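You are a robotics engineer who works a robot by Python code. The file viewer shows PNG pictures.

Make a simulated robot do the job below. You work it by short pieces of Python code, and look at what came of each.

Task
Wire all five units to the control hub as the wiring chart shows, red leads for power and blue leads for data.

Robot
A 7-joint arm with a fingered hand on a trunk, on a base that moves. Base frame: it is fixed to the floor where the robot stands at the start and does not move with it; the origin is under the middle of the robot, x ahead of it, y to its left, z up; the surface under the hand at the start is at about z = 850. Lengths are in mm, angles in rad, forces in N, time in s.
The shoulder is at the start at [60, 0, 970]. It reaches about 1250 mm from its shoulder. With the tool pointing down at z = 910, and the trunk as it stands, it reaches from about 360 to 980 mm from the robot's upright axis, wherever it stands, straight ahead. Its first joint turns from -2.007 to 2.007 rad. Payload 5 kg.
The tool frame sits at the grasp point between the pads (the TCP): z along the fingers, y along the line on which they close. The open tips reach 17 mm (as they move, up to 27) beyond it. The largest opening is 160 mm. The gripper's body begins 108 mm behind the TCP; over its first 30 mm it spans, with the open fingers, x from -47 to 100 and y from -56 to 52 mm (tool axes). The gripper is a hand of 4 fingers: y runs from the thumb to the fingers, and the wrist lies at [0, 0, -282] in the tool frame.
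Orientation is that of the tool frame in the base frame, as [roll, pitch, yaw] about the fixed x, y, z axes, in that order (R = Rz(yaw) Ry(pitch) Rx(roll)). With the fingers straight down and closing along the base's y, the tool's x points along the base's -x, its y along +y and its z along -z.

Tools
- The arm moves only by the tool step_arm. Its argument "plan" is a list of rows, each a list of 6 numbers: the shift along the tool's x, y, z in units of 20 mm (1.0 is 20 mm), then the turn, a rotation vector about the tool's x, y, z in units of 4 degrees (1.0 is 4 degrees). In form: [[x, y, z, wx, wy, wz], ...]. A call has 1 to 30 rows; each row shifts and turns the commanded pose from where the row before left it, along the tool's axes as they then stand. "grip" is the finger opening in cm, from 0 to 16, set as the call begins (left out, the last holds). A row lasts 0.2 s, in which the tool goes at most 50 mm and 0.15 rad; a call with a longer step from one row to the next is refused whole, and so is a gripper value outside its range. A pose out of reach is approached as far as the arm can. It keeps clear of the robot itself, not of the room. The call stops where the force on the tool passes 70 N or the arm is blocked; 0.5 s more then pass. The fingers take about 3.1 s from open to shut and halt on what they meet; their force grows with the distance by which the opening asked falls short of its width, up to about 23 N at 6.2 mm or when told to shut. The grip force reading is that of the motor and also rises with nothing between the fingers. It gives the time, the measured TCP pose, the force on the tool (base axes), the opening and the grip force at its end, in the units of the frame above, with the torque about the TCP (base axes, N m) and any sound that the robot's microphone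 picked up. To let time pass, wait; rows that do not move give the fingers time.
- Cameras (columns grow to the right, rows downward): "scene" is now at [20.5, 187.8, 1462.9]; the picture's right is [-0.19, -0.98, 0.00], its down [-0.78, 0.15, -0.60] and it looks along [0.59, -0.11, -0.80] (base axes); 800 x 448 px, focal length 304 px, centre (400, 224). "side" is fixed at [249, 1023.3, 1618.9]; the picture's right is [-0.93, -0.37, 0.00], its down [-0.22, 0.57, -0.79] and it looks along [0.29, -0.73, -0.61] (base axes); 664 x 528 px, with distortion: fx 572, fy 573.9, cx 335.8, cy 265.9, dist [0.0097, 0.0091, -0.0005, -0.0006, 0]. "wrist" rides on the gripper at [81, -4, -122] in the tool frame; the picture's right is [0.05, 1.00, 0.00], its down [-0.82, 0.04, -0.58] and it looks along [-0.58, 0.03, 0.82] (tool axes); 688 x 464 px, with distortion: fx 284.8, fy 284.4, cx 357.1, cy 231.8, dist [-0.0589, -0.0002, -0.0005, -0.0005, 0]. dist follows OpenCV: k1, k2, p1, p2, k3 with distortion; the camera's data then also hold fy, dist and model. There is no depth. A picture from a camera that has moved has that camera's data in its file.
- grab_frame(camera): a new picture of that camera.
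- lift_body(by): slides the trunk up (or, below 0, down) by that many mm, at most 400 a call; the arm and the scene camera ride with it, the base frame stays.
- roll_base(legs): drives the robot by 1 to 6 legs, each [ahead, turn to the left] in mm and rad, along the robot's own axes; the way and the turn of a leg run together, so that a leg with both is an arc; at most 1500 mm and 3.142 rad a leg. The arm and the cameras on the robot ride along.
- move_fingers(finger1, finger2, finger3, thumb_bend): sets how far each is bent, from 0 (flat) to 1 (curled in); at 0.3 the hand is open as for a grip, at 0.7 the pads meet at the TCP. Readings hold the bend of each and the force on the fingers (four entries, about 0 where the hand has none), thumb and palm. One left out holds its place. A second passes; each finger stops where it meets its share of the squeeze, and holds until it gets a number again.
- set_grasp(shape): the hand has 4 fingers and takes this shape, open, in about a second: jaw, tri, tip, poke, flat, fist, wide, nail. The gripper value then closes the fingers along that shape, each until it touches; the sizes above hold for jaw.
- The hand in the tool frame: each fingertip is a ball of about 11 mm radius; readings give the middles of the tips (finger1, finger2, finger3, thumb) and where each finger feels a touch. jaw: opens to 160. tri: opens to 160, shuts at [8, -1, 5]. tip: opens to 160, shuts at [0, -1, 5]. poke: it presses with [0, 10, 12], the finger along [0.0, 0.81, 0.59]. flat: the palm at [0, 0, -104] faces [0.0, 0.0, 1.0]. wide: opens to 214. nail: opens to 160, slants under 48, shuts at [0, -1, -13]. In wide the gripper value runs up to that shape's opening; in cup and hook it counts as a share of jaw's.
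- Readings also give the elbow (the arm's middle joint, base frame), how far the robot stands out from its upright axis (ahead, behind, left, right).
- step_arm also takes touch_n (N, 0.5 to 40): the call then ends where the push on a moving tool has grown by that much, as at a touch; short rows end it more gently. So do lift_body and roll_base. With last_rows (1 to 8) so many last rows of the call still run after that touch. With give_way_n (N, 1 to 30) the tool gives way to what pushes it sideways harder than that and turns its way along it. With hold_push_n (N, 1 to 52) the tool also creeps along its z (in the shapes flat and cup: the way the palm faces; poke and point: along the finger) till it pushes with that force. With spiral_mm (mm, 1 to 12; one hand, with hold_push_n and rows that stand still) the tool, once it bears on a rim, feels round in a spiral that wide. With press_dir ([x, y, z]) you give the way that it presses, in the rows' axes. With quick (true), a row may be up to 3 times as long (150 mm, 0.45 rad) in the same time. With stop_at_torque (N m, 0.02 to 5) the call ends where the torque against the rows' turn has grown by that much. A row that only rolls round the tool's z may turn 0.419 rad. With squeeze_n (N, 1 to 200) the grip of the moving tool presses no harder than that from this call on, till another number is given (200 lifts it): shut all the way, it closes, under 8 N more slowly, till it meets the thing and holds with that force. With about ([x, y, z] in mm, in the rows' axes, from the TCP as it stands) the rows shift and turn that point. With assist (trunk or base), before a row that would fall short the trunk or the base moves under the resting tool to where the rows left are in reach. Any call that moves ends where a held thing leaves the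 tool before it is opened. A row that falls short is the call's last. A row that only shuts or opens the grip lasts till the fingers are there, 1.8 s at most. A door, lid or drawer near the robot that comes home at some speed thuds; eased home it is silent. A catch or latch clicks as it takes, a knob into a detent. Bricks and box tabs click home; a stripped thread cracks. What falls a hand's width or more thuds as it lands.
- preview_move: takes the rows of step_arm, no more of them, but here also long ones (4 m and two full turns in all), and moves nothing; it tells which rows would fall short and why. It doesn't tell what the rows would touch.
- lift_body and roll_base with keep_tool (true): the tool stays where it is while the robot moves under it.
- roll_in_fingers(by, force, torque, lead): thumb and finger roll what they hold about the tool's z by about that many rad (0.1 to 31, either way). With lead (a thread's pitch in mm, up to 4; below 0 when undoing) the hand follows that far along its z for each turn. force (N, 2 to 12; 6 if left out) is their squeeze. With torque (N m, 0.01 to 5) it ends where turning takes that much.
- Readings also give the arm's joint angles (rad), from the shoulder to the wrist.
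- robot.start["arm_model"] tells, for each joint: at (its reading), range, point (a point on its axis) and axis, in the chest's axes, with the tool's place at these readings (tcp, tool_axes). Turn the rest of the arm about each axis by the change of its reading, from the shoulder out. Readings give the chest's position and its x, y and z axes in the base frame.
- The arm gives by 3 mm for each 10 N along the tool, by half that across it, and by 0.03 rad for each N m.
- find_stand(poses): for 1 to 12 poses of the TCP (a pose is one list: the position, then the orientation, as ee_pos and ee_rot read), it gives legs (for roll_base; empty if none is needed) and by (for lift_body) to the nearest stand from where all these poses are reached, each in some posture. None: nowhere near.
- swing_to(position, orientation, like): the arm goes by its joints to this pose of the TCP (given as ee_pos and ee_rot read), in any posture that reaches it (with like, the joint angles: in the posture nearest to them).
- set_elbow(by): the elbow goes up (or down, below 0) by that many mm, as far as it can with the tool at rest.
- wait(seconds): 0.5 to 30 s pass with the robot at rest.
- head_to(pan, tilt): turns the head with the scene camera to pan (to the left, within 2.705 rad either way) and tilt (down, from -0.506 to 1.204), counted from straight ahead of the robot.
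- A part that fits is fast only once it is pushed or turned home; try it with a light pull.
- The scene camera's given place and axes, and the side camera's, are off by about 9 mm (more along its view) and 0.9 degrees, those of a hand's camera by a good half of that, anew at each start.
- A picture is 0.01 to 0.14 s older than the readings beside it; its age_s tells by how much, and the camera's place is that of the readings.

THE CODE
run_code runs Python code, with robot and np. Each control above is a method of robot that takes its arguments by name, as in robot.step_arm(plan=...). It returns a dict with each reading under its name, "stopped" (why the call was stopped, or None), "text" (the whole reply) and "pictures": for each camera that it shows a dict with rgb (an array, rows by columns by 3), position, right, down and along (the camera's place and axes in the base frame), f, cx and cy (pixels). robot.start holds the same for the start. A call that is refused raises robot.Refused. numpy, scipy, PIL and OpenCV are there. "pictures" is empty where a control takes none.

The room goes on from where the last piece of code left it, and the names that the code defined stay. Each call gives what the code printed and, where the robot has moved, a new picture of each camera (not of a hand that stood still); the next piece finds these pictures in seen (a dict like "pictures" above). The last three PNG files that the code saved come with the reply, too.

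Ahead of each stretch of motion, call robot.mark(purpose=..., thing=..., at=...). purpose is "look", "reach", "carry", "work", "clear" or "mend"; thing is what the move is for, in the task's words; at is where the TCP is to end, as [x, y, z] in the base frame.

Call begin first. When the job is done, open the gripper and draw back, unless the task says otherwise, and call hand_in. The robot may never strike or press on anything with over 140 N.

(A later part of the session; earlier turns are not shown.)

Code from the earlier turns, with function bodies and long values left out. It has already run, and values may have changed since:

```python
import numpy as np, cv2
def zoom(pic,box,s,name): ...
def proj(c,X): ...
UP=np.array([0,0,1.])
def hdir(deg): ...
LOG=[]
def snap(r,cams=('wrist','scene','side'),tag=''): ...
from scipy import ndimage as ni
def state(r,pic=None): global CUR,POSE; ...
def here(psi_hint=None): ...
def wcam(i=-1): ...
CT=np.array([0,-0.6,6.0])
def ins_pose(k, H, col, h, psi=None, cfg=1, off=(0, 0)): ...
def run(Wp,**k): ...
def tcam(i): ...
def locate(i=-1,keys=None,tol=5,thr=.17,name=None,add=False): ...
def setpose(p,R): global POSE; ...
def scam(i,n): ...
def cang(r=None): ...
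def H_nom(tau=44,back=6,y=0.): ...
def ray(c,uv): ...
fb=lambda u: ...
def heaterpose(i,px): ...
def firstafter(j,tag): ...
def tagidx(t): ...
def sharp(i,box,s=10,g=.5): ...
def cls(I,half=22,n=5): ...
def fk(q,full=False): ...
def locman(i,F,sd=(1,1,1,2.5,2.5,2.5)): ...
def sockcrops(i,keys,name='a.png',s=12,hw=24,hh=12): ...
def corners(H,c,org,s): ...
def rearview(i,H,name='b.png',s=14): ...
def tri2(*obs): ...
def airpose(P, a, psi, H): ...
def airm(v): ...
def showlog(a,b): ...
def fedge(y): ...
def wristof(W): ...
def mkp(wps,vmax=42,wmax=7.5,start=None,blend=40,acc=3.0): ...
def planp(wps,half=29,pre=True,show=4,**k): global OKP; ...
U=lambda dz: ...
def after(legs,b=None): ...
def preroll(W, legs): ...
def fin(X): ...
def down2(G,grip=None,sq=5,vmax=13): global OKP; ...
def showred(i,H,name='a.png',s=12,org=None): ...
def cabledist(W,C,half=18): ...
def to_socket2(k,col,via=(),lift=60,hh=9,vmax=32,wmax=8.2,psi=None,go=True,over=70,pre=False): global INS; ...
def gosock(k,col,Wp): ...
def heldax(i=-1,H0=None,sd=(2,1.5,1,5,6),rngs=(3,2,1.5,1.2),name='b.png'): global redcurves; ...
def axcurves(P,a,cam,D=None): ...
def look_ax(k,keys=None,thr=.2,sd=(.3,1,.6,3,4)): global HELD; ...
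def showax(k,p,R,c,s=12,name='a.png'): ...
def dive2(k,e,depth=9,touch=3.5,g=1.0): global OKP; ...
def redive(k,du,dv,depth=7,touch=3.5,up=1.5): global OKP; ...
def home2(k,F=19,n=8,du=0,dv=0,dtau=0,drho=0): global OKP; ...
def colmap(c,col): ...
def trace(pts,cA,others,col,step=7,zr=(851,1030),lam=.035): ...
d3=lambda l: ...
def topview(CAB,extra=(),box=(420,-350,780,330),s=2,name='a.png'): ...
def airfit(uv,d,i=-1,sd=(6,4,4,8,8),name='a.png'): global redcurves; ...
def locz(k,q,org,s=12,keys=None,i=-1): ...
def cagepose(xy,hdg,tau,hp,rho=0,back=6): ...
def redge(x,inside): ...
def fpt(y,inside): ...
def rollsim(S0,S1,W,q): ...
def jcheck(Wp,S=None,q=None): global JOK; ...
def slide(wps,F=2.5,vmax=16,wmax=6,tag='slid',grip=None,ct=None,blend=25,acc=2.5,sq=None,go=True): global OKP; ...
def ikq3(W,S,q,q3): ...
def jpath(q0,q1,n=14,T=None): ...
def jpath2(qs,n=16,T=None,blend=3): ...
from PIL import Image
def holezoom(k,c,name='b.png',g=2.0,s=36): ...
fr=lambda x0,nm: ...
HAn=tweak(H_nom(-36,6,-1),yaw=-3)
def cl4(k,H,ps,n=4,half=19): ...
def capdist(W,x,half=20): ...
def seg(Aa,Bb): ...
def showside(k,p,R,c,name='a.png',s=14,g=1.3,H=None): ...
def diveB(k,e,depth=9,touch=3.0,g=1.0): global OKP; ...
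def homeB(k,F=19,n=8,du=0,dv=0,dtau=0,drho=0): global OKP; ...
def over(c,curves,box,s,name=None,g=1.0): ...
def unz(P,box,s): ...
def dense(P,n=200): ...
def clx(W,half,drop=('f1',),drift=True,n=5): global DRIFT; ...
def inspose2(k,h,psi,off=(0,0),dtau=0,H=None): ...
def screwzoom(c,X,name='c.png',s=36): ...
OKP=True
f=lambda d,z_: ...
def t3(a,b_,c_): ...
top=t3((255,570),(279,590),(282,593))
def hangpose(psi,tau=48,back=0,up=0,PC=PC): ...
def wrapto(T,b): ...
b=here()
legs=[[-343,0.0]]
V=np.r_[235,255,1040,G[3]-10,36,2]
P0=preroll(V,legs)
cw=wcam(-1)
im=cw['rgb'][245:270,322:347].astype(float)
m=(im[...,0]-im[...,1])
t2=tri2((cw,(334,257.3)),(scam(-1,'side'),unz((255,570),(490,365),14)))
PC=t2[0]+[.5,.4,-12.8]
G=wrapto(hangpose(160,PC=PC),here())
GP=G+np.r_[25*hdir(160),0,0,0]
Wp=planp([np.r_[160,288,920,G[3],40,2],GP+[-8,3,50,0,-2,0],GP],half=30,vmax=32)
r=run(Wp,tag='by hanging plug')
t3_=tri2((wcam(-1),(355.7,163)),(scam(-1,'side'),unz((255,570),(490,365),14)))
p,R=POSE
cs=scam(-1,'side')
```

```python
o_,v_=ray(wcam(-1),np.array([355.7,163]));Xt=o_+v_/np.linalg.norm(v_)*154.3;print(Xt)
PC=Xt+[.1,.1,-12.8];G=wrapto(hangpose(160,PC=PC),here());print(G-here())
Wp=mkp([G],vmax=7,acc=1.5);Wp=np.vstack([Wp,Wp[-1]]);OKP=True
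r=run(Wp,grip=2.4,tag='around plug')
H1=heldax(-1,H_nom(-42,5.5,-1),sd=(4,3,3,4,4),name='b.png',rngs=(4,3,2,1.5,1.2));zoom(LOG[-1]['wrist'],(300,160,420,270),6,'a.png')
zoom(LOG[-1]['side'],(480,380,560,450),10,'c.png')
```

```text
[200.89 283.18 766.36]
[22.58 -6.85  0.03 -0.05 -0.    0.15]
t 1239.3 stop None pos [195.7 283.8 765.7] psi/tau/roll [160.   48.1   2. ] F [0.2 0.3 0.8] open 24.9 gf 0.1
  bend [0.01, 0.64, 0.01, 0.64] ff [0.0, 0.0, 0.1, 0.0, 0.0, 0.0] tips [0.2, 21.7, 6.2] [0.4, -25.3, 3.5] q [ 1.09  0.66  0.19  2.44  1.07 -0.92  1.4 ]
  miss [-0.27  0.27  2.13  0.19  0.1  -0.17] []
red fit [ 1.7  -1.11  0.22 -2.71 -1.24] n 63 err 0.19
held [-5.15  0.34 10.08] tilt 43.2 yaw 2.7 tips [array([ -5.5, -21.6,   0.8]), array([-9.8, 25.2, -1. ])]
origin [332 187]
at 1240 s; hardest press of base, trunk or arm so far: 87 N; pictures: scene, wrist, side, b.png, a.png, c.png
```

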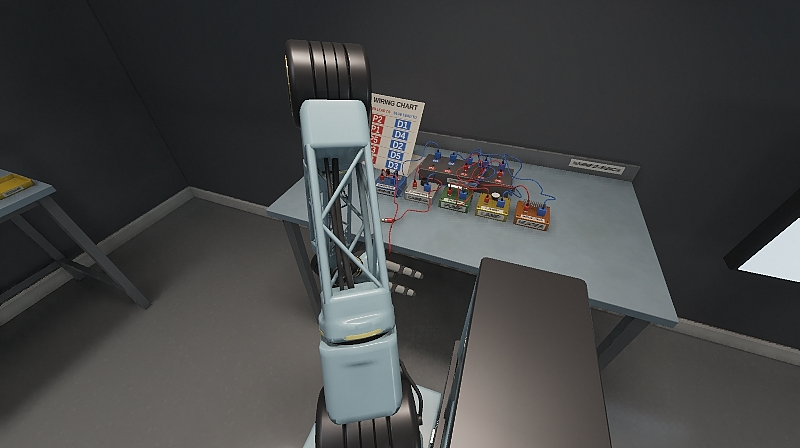

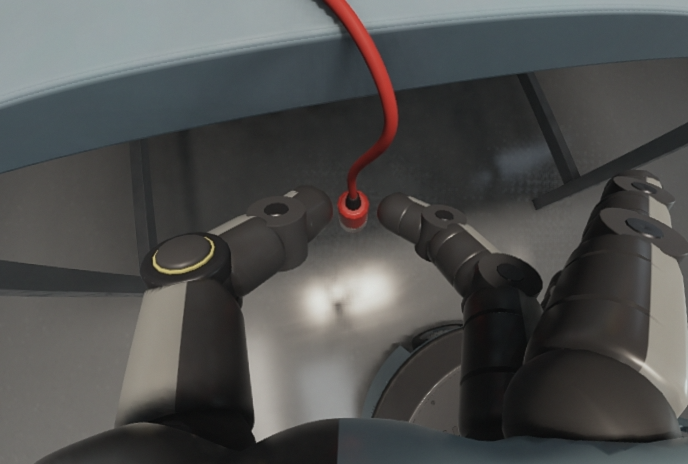

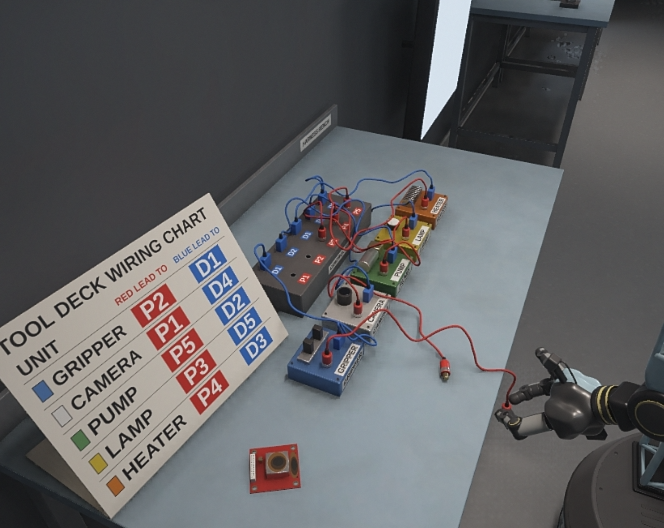

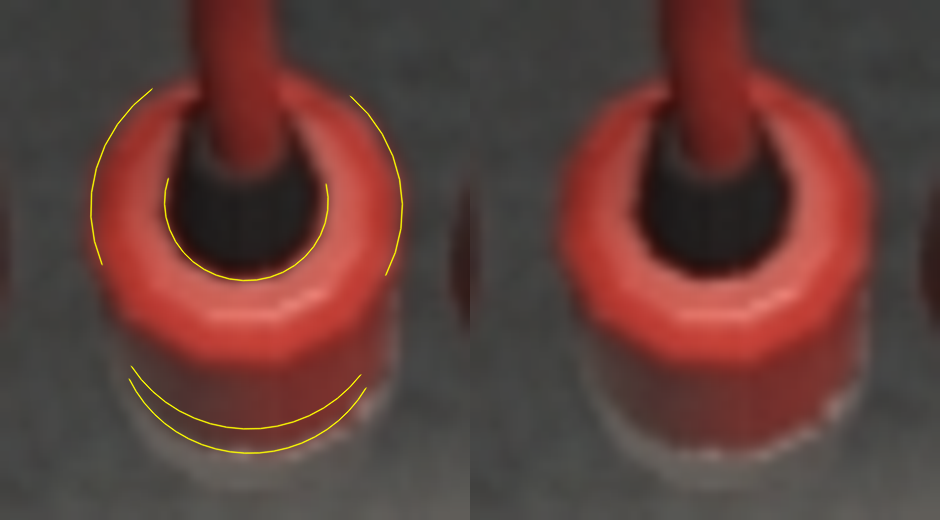

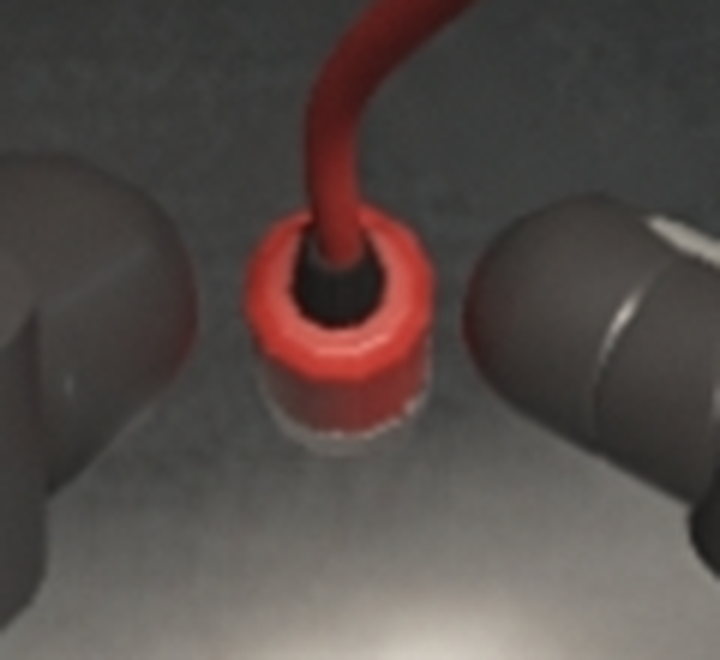

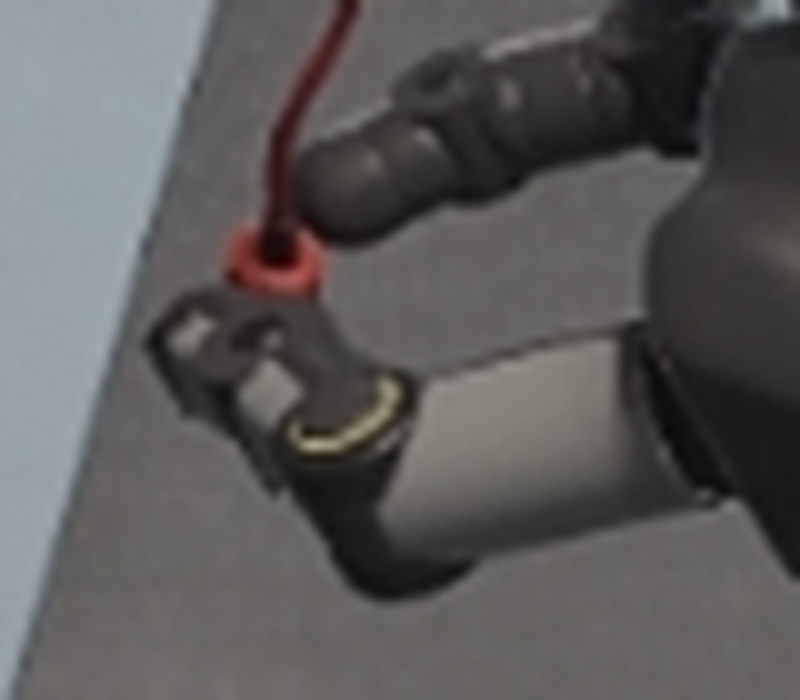

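```python
p,R=POSE;cs=scam(-1,'side');print([(proj(cs,p+R@np.array(CUR['fingertips'][k]))-[480,380]+.5)*10 for k in(1,3)],(proj(cs,p+R@CT)-[480,380]+.5)*10,(proj(cs,p+R@CT+UP*5)-[480,380]+.5)*10)
print(tri2((wcam(-1),(356.5,208.5)),(wcam(-2),(355.7,163)),(wcam(-3),(334,257.3))),p+R@CT)
print(tri2((wcam(-1),(356.5,208.5)),(wcam(-2),(355.7,163))))
ims=[np.array(Image.fromarray(LOG[i]['wrist']['rgb']).crop((325,180,390,245)).resize((455,455),Image.BICUBIC)) for i in(298,299,-1)];Image.fromarray(np.hstack(ims)).save('a.png')
```

```text
[array([332.76, 211.77]), array([219.84, 373.43])] [276.09 288.72] [281.07 271.47]
(array([201.9 , 282.63, 762.43]), [1.1, 0.7, 0.4]) [200.73 283.57 761.2 ]
(array([197.96, 284.54, 772.94]), [0.1, 0.1])
at 1240 s; hardest press of base, trunk or arm so far: 87 N; pictures: a.png
```

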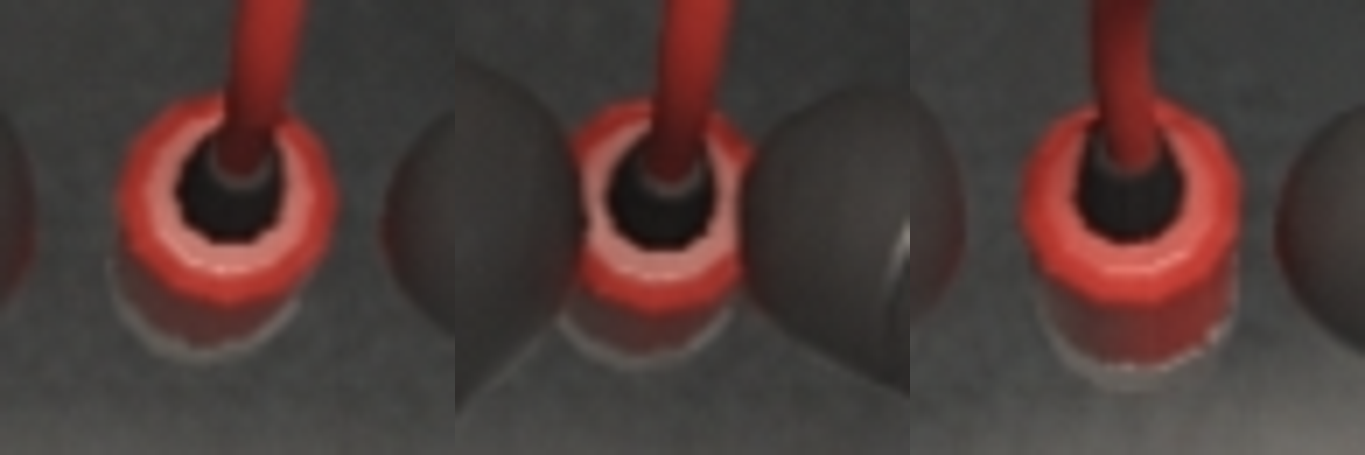

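```python
b=here();T=b+np.r_[.3*hdir(-20)-5.2*UP,0,0,0];s=np.array([0,.45,.9,1,1]);OKP=True
r=run(b+np.outer(s,T-b),pics=False,quiet=True);print(r['ee_pos']);snap(r,cams=('wrist',),tag='around plug')
im0=np.array(Image.fromarray(LOG[-1]['wrist']['rgb']).crop((325,180,390,245)).resize((455,455),Image.BICUBIC))
ims=[np.array(Image.fromarray(LOG[i]['wrist']['rgb']).crop((325,180,390,245)).resize((455,455),Image.BICUBIC)) for i in(391,396)];Image.fromarray(np.hstack([im0]+ims)).save('a.png')
```

```text
[195.1, 283.1, 758.2]
at 1243 s; hardest press of base, trunk or arm so far: 87 N; pictures: scene, wrist, side, a.png
```

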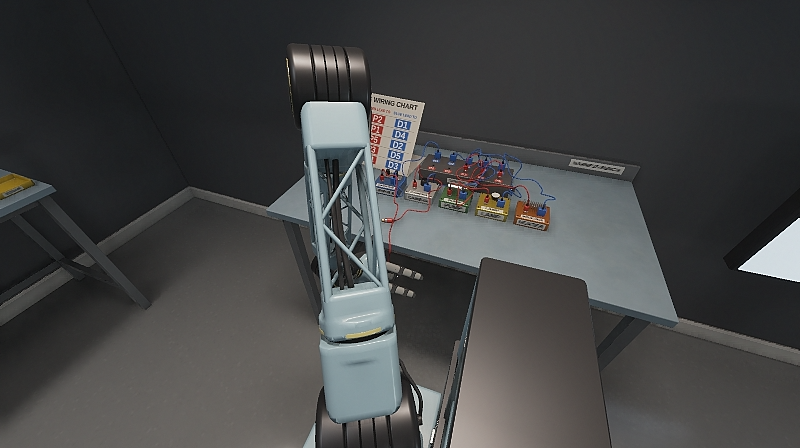

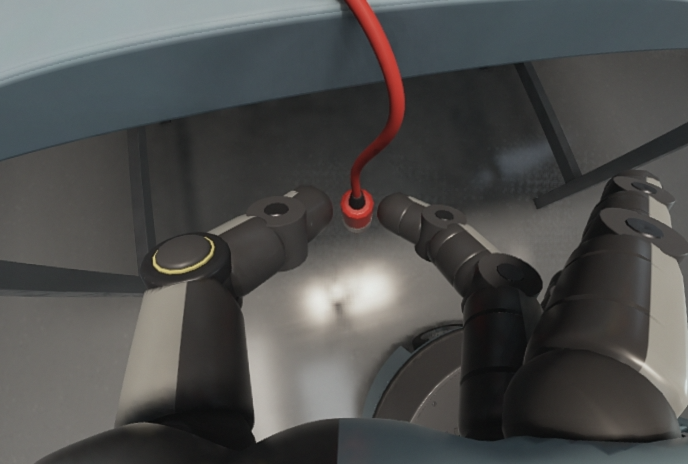

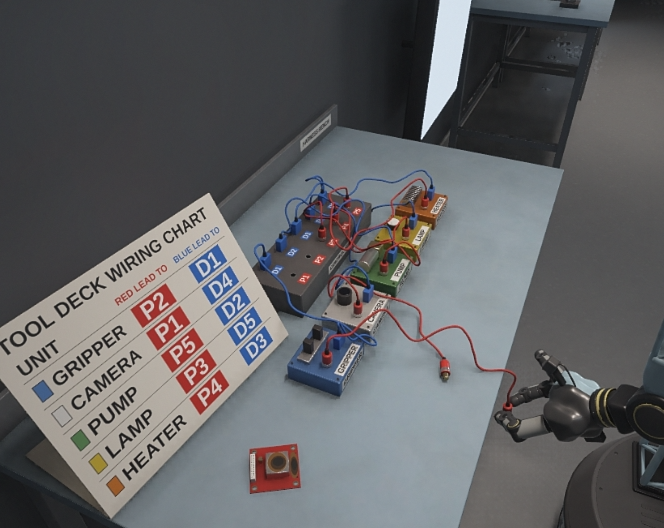

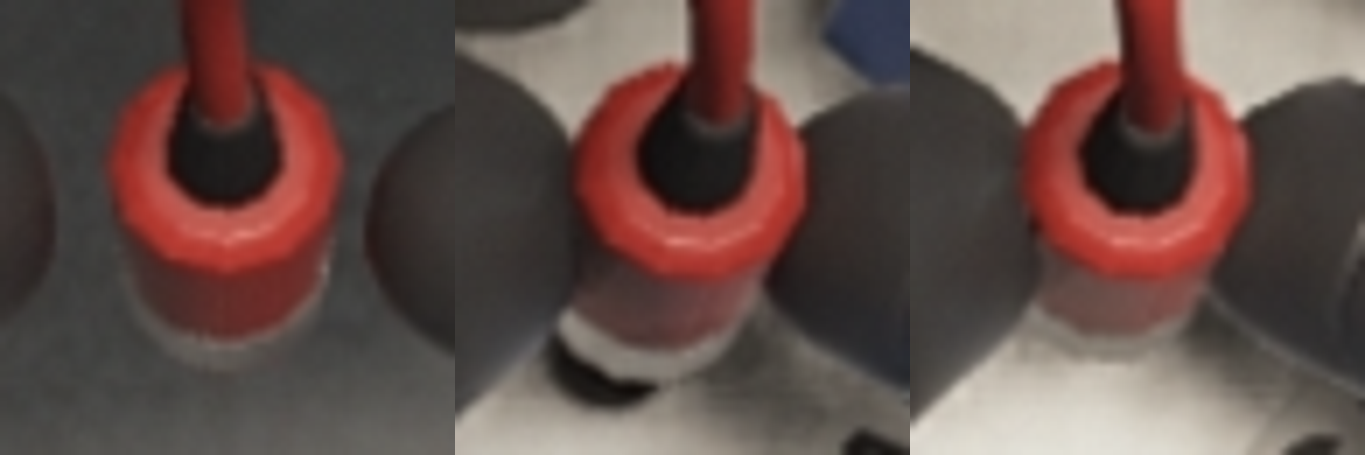

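```python
b=here();OKP=True
r=run(np.array([b,b+U(1.5)]+[b+U(1.8)]*6),grip=0,squeeze_n=200,pics=False,quiet=True);cang()
r=state(robot.move_fingers(finger1=0,finger3=0));snap(r,cams=('wrist',),tag='firm');cang()
HELD=heldax(-1,HAn,sd=(3,2,2,5,6),name='b.png',rngs=(3,2,1.5,1.2));zoom(LOG[-1]['wrist'],(300,160,420,270),6,'a.png')
```

```text
contact [([0.4, -6.4, 1.7], 15.3), ([2.2, 9.6, 2.7], 19.9)] ff [0.0, 20.0, 0.0, 0.0, 19.5, 0.0] F [0.6, 0.5, -0.6] z 761.8 gap 33.1
contact [([0.0, -6.7, 1.3], 11.0), ([1.1, 9.7, 2.7], 16.7)] ff [0.1, 20.0, 0.0, 0.0, 19.5, 0.0] F [-0.5, -0.2, -0.4] z 761.8 gap 33.1
red fit [-2.03 -0.55  0.64 -1.92 -1.43] n 79 err 0.18
held [-2.81 -0.16  8.  ] tilt 37.4 yaw -1.1 tips [array([ -4.6, -15.9,   0.4]), array([-5.3, 17.2, -2. ])]
origin [333 182]
at 1246 s; hardest press of base, trunk or arm so far: 87 N; pictures: scene, wrist, side, b.png, a.png
```

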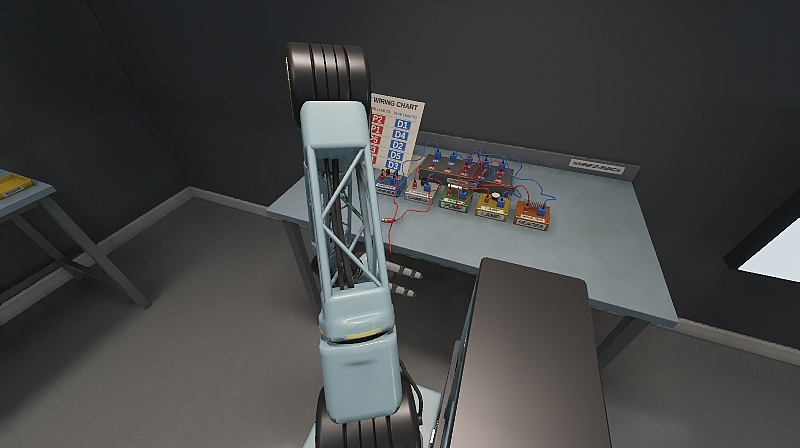

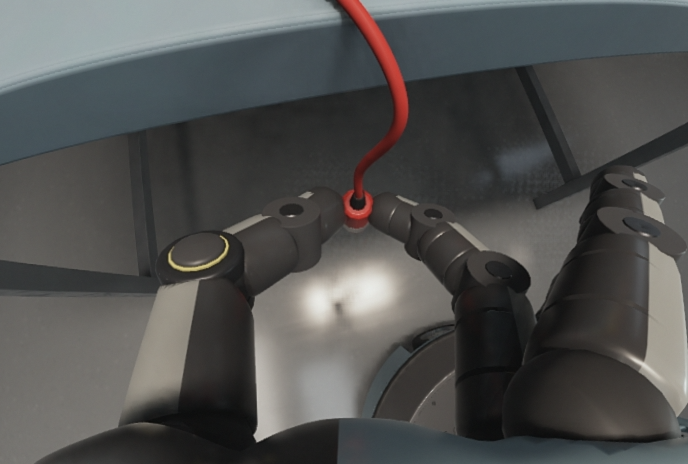

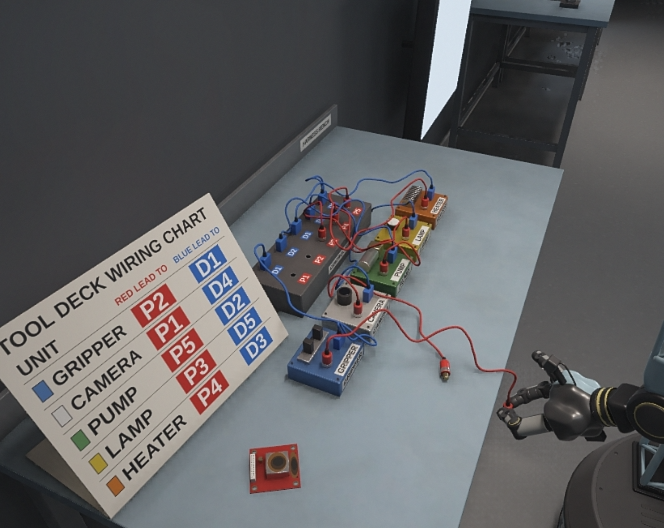

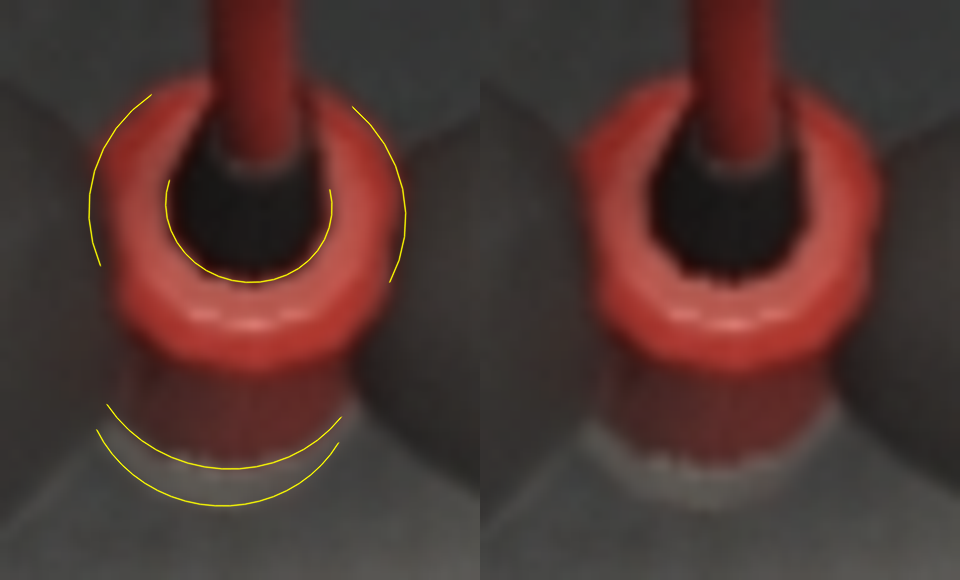

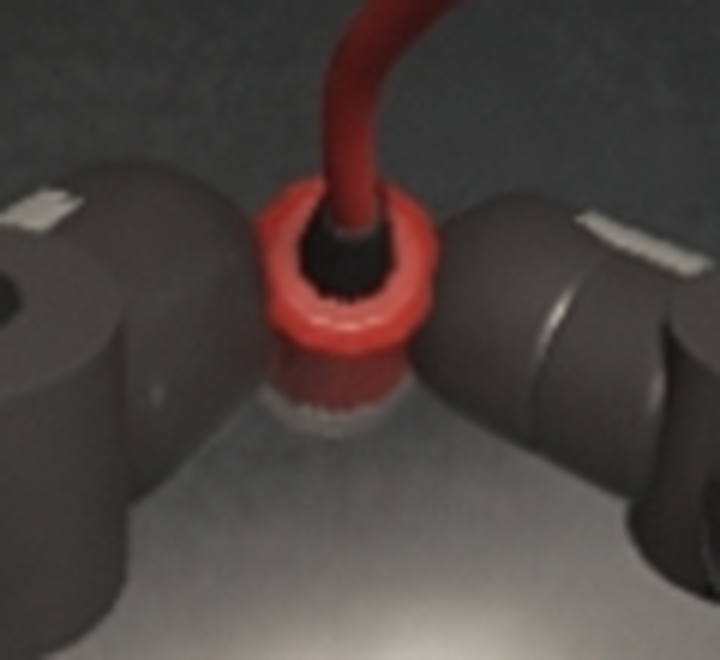

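```python
def wc2(i):
    p,R,c=locate(i,['P1','P2'],thr=.25);return c
VW={i:wc2(i) for i in(385,386,387,389,398)}
Image.fromarray(np.vstack([np.array(Image.fromarray(VW[385]['rgb']).crop((0,0,344,300)).resize((1032,900),Image.BICUBIC))])).save('a.png')
over(VW[387],[],(140,0,540,260),3,'b.png');over(scam(378,'side'),[],(280,160,440,310),7,'c.png');
```

```text
locate [ 1.19 -0.38  0.29 -0.45  1.35  1.58] {'P1': (np.float64(0.05), [-0.1, 0.0]), 'P2': (np.float64(0.05), [0.1, -0.0])}
locate [ 2.67 -0.68  0.13  1.09  3.89  2.83] {'P1': (np.float64(0.04), [-0.0, 0.0]), 'P2': (np.float64(0.06), [0.0, -0.0])}
locate [ 2.48 -0.84  0.59  0.51  2.95  2.  ] {'P1': (np.float64(0.06), [-0.0, -0.0]), 'P2': (np.float64(0.05), [0.0, 0.0])}
locate [ 2.73 -1.81 -0.06  1.03  1.69  3.37] {'P1': (np.float64(0.07), [-0.0, -0.1]), 'P2': (np.float64(0.06), [0.0, 0.0])}
locate [ 3.06 -1.14  0.53  0.32  2.37  2.69] {'P1': (np.float64(0.06), [0.1, -0.1]), 'P2': (np.float64(0.06), [-0.0, 0.1])}
at 1246 s; hardest press of base, trunk or arm so far: 87 N; pictures: a.png, b.png, c.png
```

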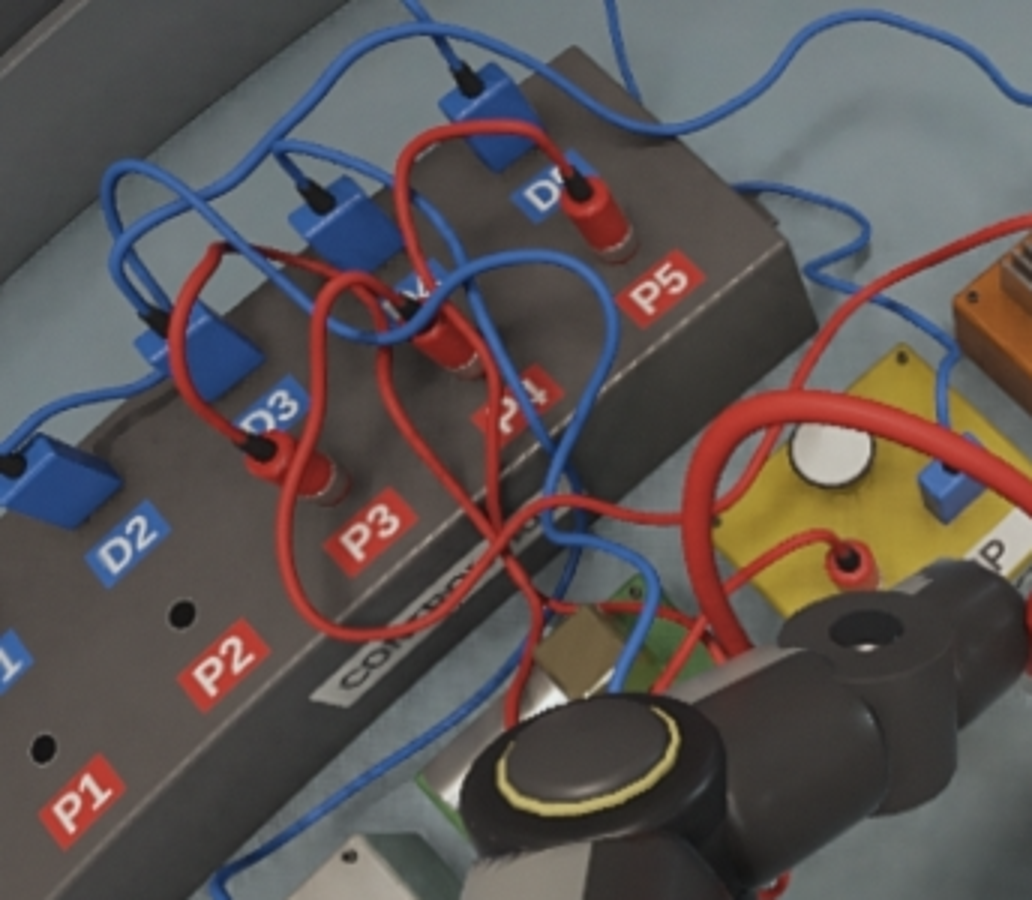

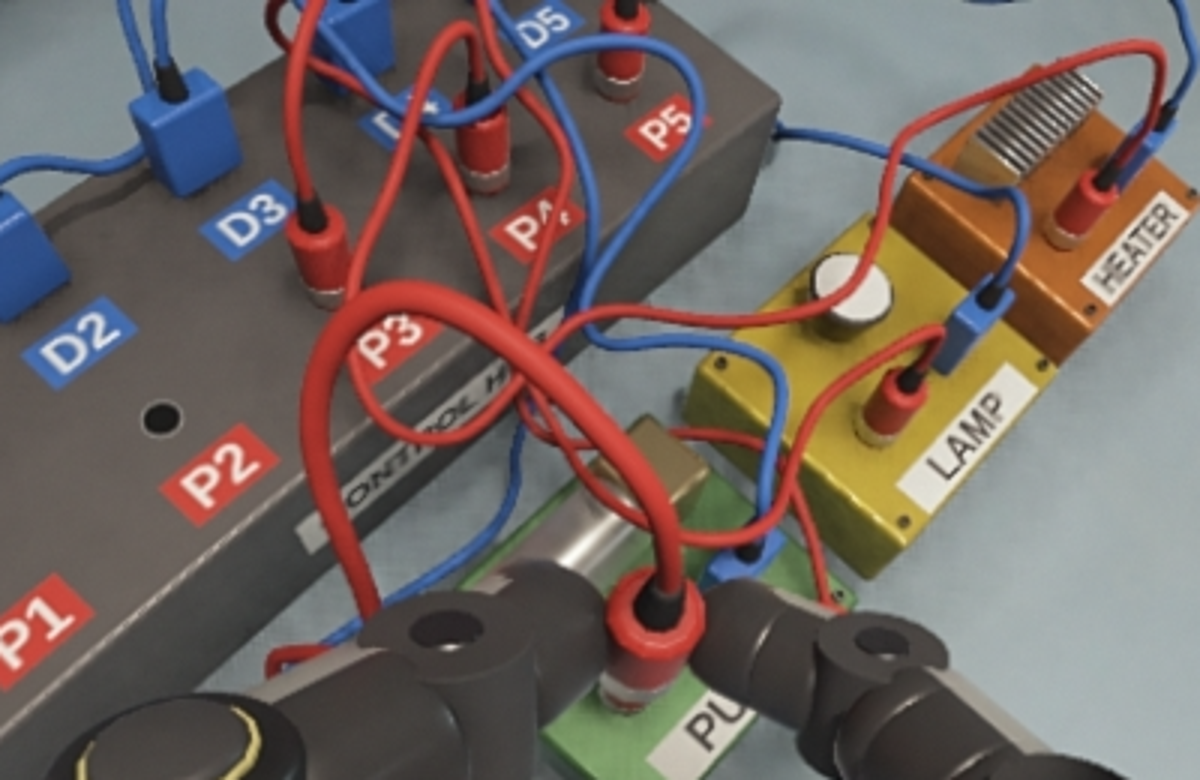

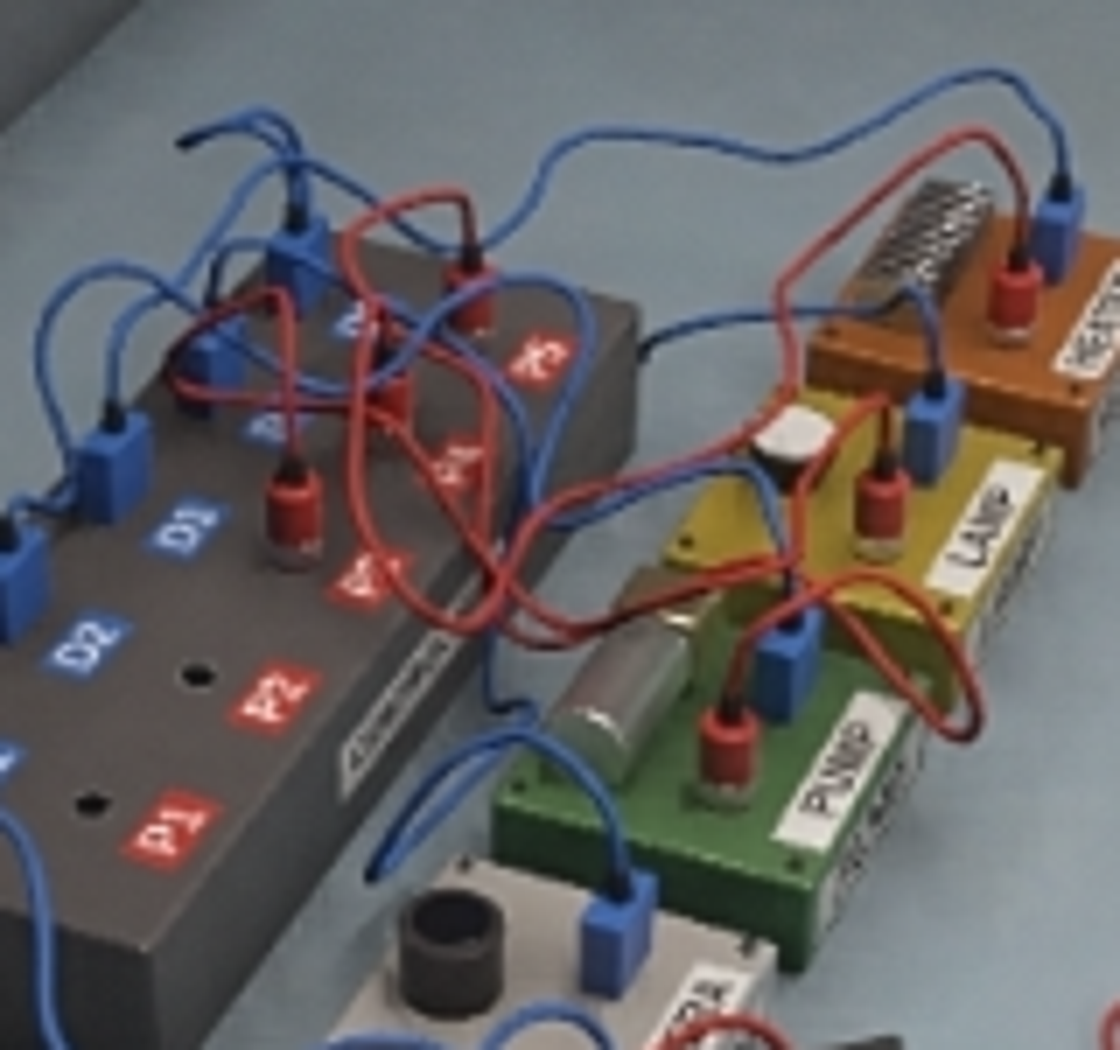

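```python
oth=[VW[385],VW[386],scam(378,'side')];bx=(140,0)
CB={}
CB['hR']=trace(unz([(478,85),(470,30),(445,35),(420,80),(400,160),(360,260),(350,350),(375,415),(430,440),(490,415),(540,360),(570,325),(620,310),(700,320),(790,318),(850,290),(880,230),(895,150),(960,110),(1060,65),(1140,45)],bx,3),VW[387],oth,'R',step=6,zr=(870,1040))
CB['lR']=trace(unz([(310,70),(360,90),(430,135),(470,220),(500,310),(530,390),(575,460),(620,510),(690,540),(750,530),(785,490),(810,410),(870,360),(935,330)],bx,3),VW[387],oth,'R',step=6,zr=(870,1040))
CB['pR']=trace(unz([(490,30),(520,90),(565,150),(555,220),(530,290),(520,380),(540,430),(590,445),(680,432),(760,445),(800,500),(825,600)],bx,3),VW[387],oth,'R',step=6,zr=(870,1040))
CB['pB']=trace(unz([(760,520),(778,390),(745,350),(680,340),(610,345),(585,310),(620,240),(680,165),(698,110),(670,55),(600,42),(530,70),(480,110),(430,118),(370,90),(310,20)],bx,3),VW[387],oth,'B',step=6,zr=(870,1060))
for k,v in CB.items(): print(k,np.round(v[::4]).astype(int).tolist())
over(scam(378,'side'),list(CB.values()),(280,160,440,310),7,'c.png')
ch=wcam(-1)
Pc=HELD[0]-tcam(-1)['position'];HELD=(HELD[0]+2.5*Pc/np.linalg.norm(Pc),HELD[1]);print(HELD[0])
for ps in(-5,-15,-25,-35,-45,-55,-65):
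    I=ins_pose('P2',HELD,'R',-11,psi=ps);print(ps,[x for x in clx(I,17,drop=('f1d','f3d'),n=8) if not(x[1]=='hub' and x[2] in('nail','thumb','f2'))][:3])
    print('    ',{k:{n:v[0] for n,v in cabledist(I,C,17).items() if v[0]<12} for k,C in CB.items()})
```

```text
score 2.48 of 3 len 469
score 2.58 of 3 len 368
score 2.41 of 3 len 282
score 1.78 of 3 len 424
hR [[629, 49, 957], [636, 51, 969], [634, 68, 962], [629, 82, 951], [627, 98, 940], [614, 118, 939], [601, 132, 932], [586, 132, 921], [577, 112, 912], [577, 89, 912], [579, 62, 912], [560, 50, 922], [539, 43, 930], [522, 31, 937], [514, 13, 944], [524, -20, 941], [535, -47, 942], [526, -69, 950], [515, -88, 958], [501, -99, 970]]
lR [[697, 56, 925], [673, 49, 925], [636, 61, 940], [616, 69, 934], [602, 76, 921], [587, 82, 906], [568, 88, 896], [539, 104, 914], [511, 116, 941], [495, 107, 943], [491, 80, 934], [500, 54, 930], [499, 31, 933], [490, 16, 944]]
pR [[646, 26, 952], [624, 35, 947], [606, 37, 939], [598, 52, 927], [593, 68, 913], [584, 83, 897], [562, 91, 896], [544, 73, 893], [525, 60, 903], [502, 56, 911], [480, 64, 906], [461, 78, 898]]
pB [[494, 68, 895], [500, 77, 948], [515, 54, 940], [537, 55, 934], [558, 62, 920], [581, 55, 912], [585, 31, 920], [581, 16, 935], [585, 0, 948], [602, -1, 956], [621, 11, 954], [628, 33, 951], [634, 53, 946], [654, 62, 943], [674, 63, 948]]
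[-4.12 -0.1  10.13]
-5 [(-1.9, 'hub', 'f3'), (14.8, 'plug P3', 'f2'), (17.3, 'plug P4', 'f1')]
     {'hR': {'f2': 4, 'f1': -11, 'f3': 6}, 'lR': {'f3': 5}, 'pR': {'f3': -11}, 'pB': {'f1': 8, 'f3': 5}}
-15 [(6.9, 'hub', 'f3'), (19.9, 'feat p', 'f3'), (20.5, 'plug P3', 'f2')]
     {'hR': {'f2': 5, 'f1': 5, 'f3': -6}, 'lR': {'f3': 10}, 'pR': {'f3': 3}, 'pB': {'f3': -1}}
-25 [(8.9, 'feat p', 'f3'), (23.9, 'unit p', 'f3'), (24.5, 'hub', 'f3')]
     {'hR': {'f2': 7, 'f3': 5}, 'lR': {'f3': 11}, 'pR': {}, 'pB': {'f3': -3}}
-35 [(-3.5, 'feat p', 'f3'), (22.0, 'unit p', 'f3')]
     {'hR': {}, 'lR': {'f3': 0}, 'pR': {}, 'pB': {}}
-45 [(-5.0, 'feat p', 'f3'), (22.0, 'unit p', 'f3'), (25.2, 'plug pP', 'f3')]
     {'hR': {}, 'lR': {'f3': -12}, 'pR': {}, 'pB': {}}
-55 [(-5.0, 'feat p', 'f3'), (14.2, 'plug pP', 'f3'), (22.0, 'unit p', 'f3')]
     {'hR': {}, 'lR': {'f3': 6}, 'pR': {}, 'pB': {}}
-65 [(-5.0, 'feat p', 'f3'), (7.8, 'plug pP', 'f3'), (19.1, 'plug D1', 'thumb')]
     {'hR': {}, 'lR': {}, 'pR': {}, 'pB': {}}
at 1246 s; hardest press of base, trunk or arm so far: 87 N; pictures: c.png
```

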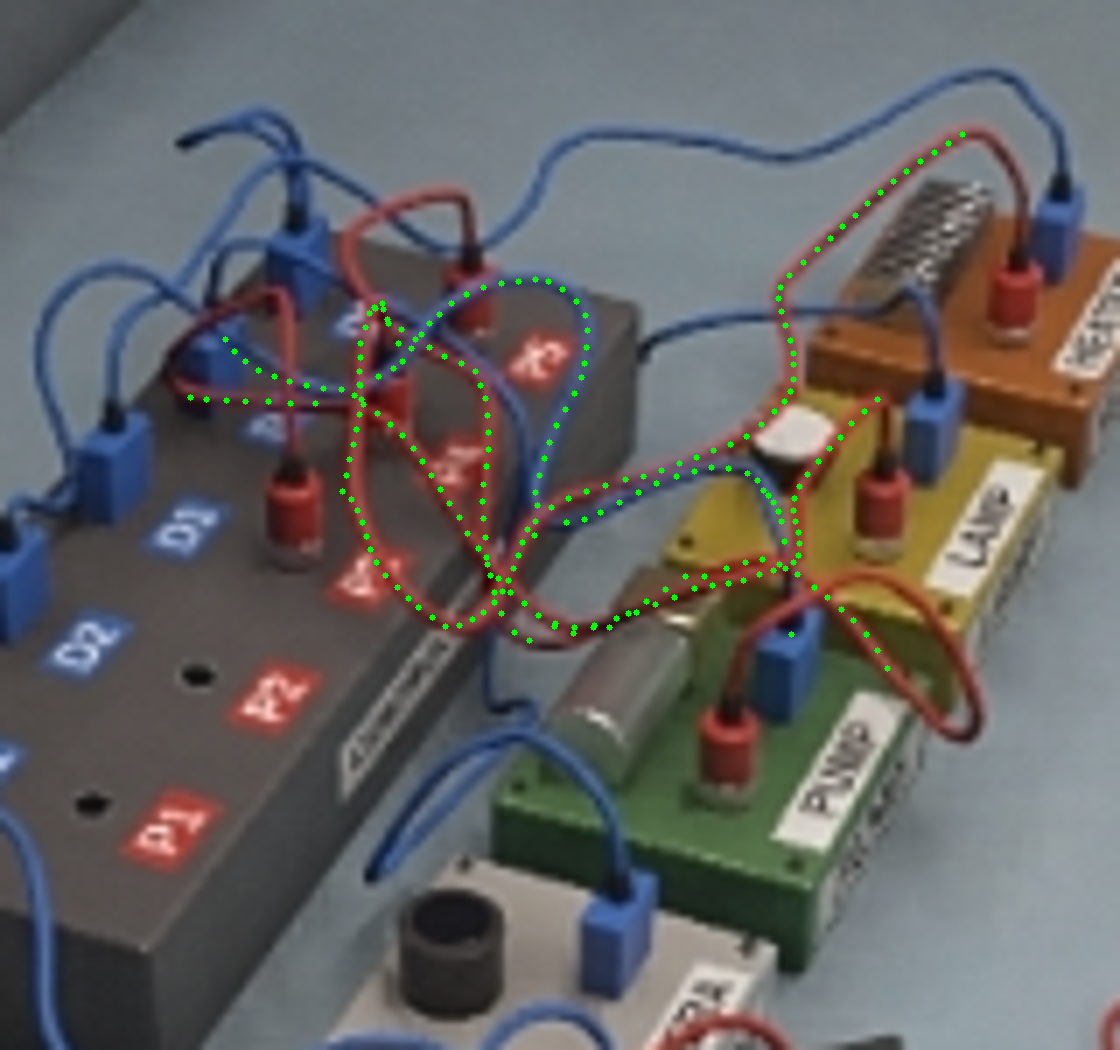

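```python
b=here();INS=wrapto(ins_pose('P2',HELD,'R',85,psi=-28),b);print(INS)
Wp=planp([b+[-14,4,50,0,-2,0],np.r_[185,285,905,b[3]-3,43,2],np.r_[270,262,1040,b[3]-6,45,2],np.r_[480,205,1105,INS[3],51,1.5],INS+[-25,5,45,0,0,0],INS],half=17,vmax=38);jcheck(Wp);assert OKP and JOK
robot.mark(purpose='carry',thing='red lead',at=(INS[:3]-[0,0,75]).round().tolist())
r=run(Wp,tag='above P2');cang();zoom(LOG[-1]['side'],(240,150,480,400),4,'a.png');zoom(LOG[-1]['wrist'],(300,160,420,270),6,'b.png')
```

```text
[ 639.82  173.67 1029.56 -208.     52.57    1.08]
clear: table/nail 17.6@4, table/thumb 21.3@3, table/f2 31.5@3, table/f1 46.6@1
22 rows; every row is in reach
q1 1.09..1.39 q2 0.16..0.72 q3 0.07..0.21 q4max 2.47 q5 1.06..1.96 |q6|min 0.63 q7 -0.04..1.41 err 0.000 chest -0.06 end [ 1.39  0.72  0.07  1.37  1.93 -0.63 -0.01] 
t 1250.5 stop stopped in row 21: the held thing left the tool; the commanded pose is now the measured one pos [ 590.6  181.9 1083. ] psi/tau/roll [151.8  52.    1.8] F [-0.9  0.6  1.8] open 126.9 gf 0.0
  bend [0.0, 0.73, 0.0, 0.69] ff [0.1, 0.1, 0.1, 0.0, 0.0, 0.0] tips [0.6, 6.0, 1.8] [-0.3, -10.9, 1.2] q [ 1.4   0.6   0.11  1.46  1.97 -0.68 -0.06]
  miss [-42.75   6.29  46.38  -0.07  -0.89   0.9 ] []
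contact [None, None] ff [0.1, 0.1, 0.1, 0.0, 0.0, 0.0] F [-0.9, 0.6, 1.8] z 1083.0 gap 16.9
at 1251 s; hardest press of base, trunk or arm so far: 87 N; pictures: scene, wrist, side, a.png, b.png
```

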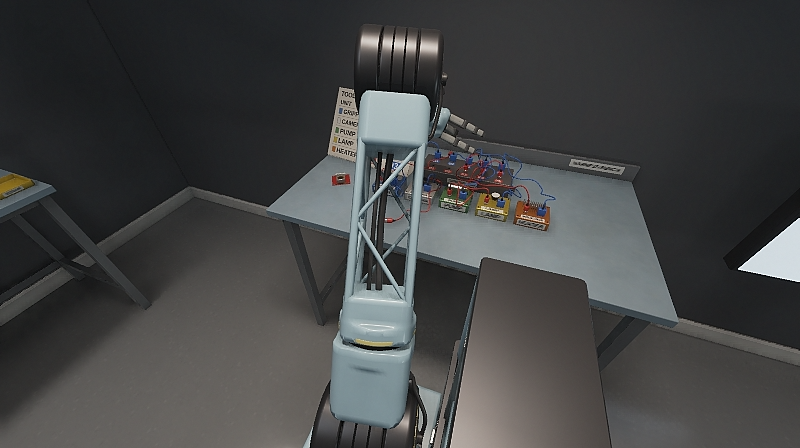

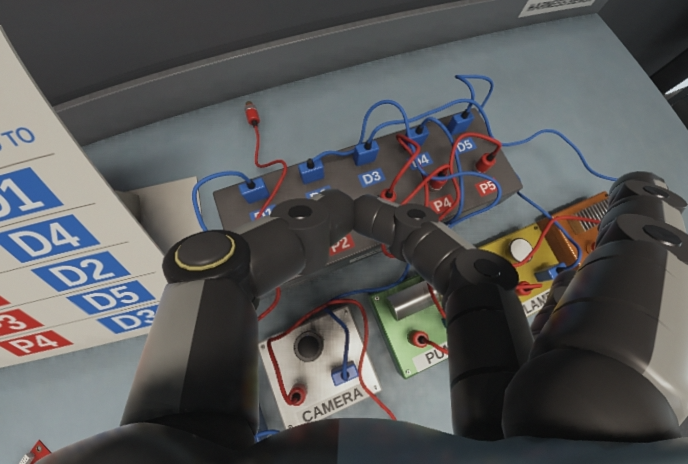

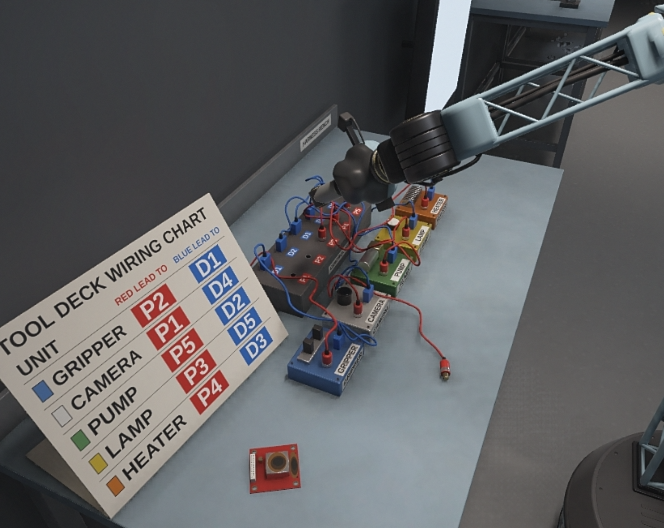

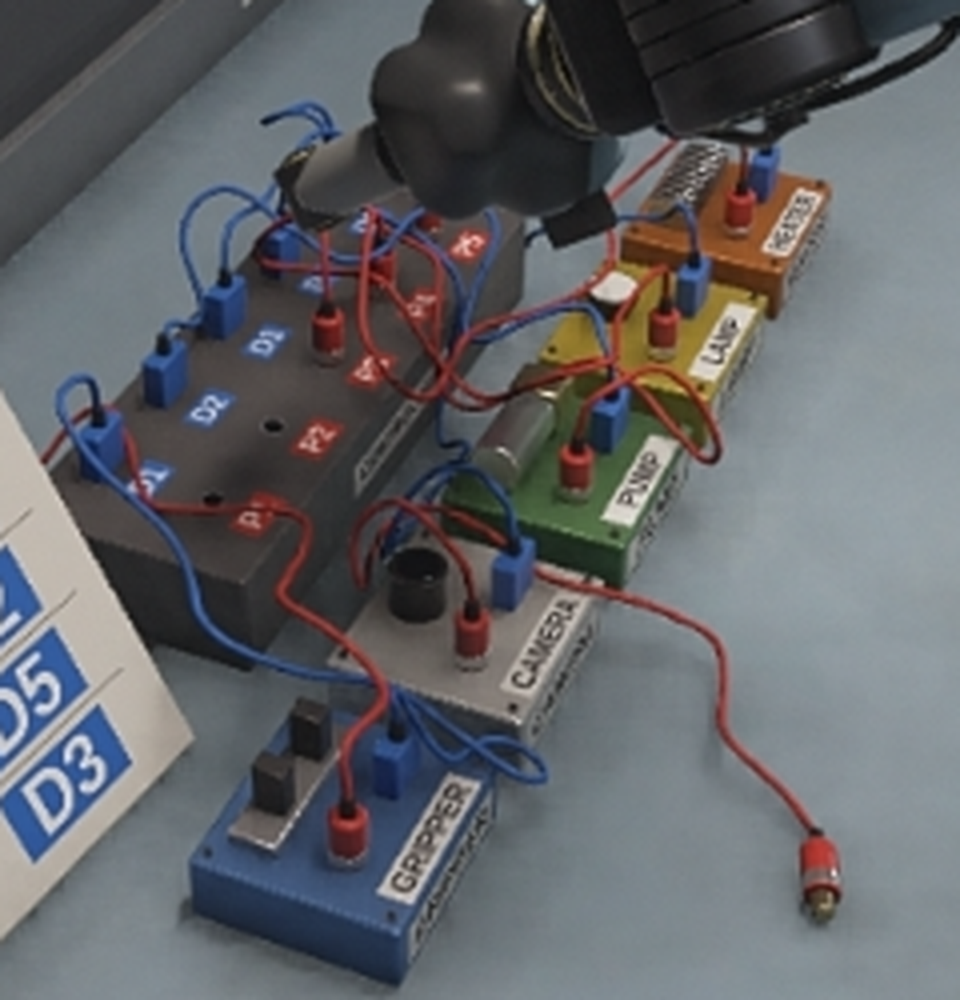

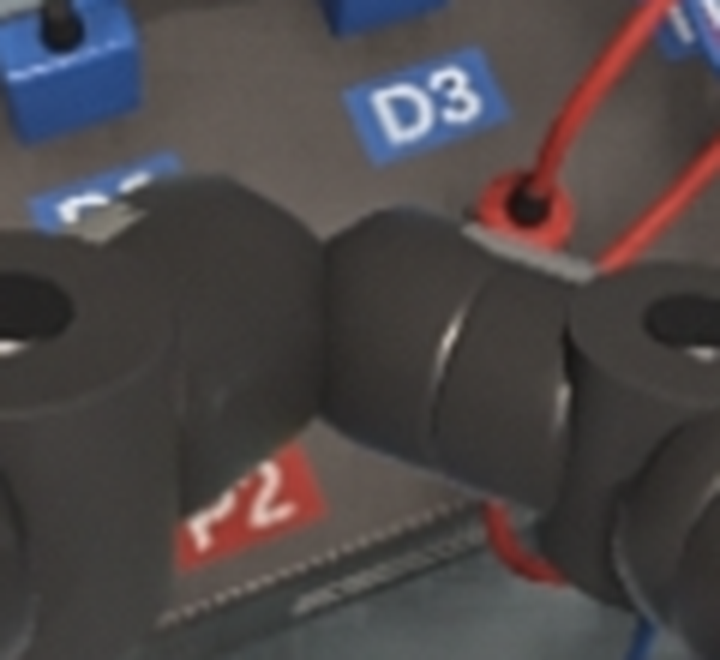

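```python
print(CUR['text'][:600])
p,R,c=locate(-1,['P1','P2'],thr=.25);cw=c
over(cw,[],(170,80,370,280),5,'a.png');over(scam(-1,'scene'),[],(370,125,500,215),9,'b.png');over(scam(-1,'side'),[],(235,225,365,365),8,'c.png');
```

```text
time_s: 1250.5
ee_pos: [590.6, 181.9, 1083.0]
ee_rot: [3.091, -0.907, -0.452]
force: [-0.9, 0.6, 1.8]
ft_torque: [0.04, 0.07, 0.03]
opening: 126.9
grasp_force: 0.0
shape: fingers
bend: [0.0, 0.73, 0.0, 0.69]
finger forces: [0.1, 0.1, 0.1, 0.0, 0.0, 0.0]
fingertips: [[30.3, 126.6, -16.0], [0.6, 6.0, 1.8], [-29.8, 126.1, -15.7], [-0.3, -10.9, 1.2]]
joint angles: [1.4, 0.597, 0.113, 1.464, 1.974, -0.684, -0.063]
elbow: [-13.5, 174.8, 1431.1]
joints allow a turn about the tool's z of: [2.967, -2.967]
trunk travel left (down, up): [-397.0, 593.0]
robot x, y, heading: [-327.2, 61.0, 1.552]
stands ou
locate [0. 0. 0. 0. 0. 0.] {}
at 1251 s; hardest press of base, trunk or arm so far: 87 N; pictures: a.png, b.png, c.png
```

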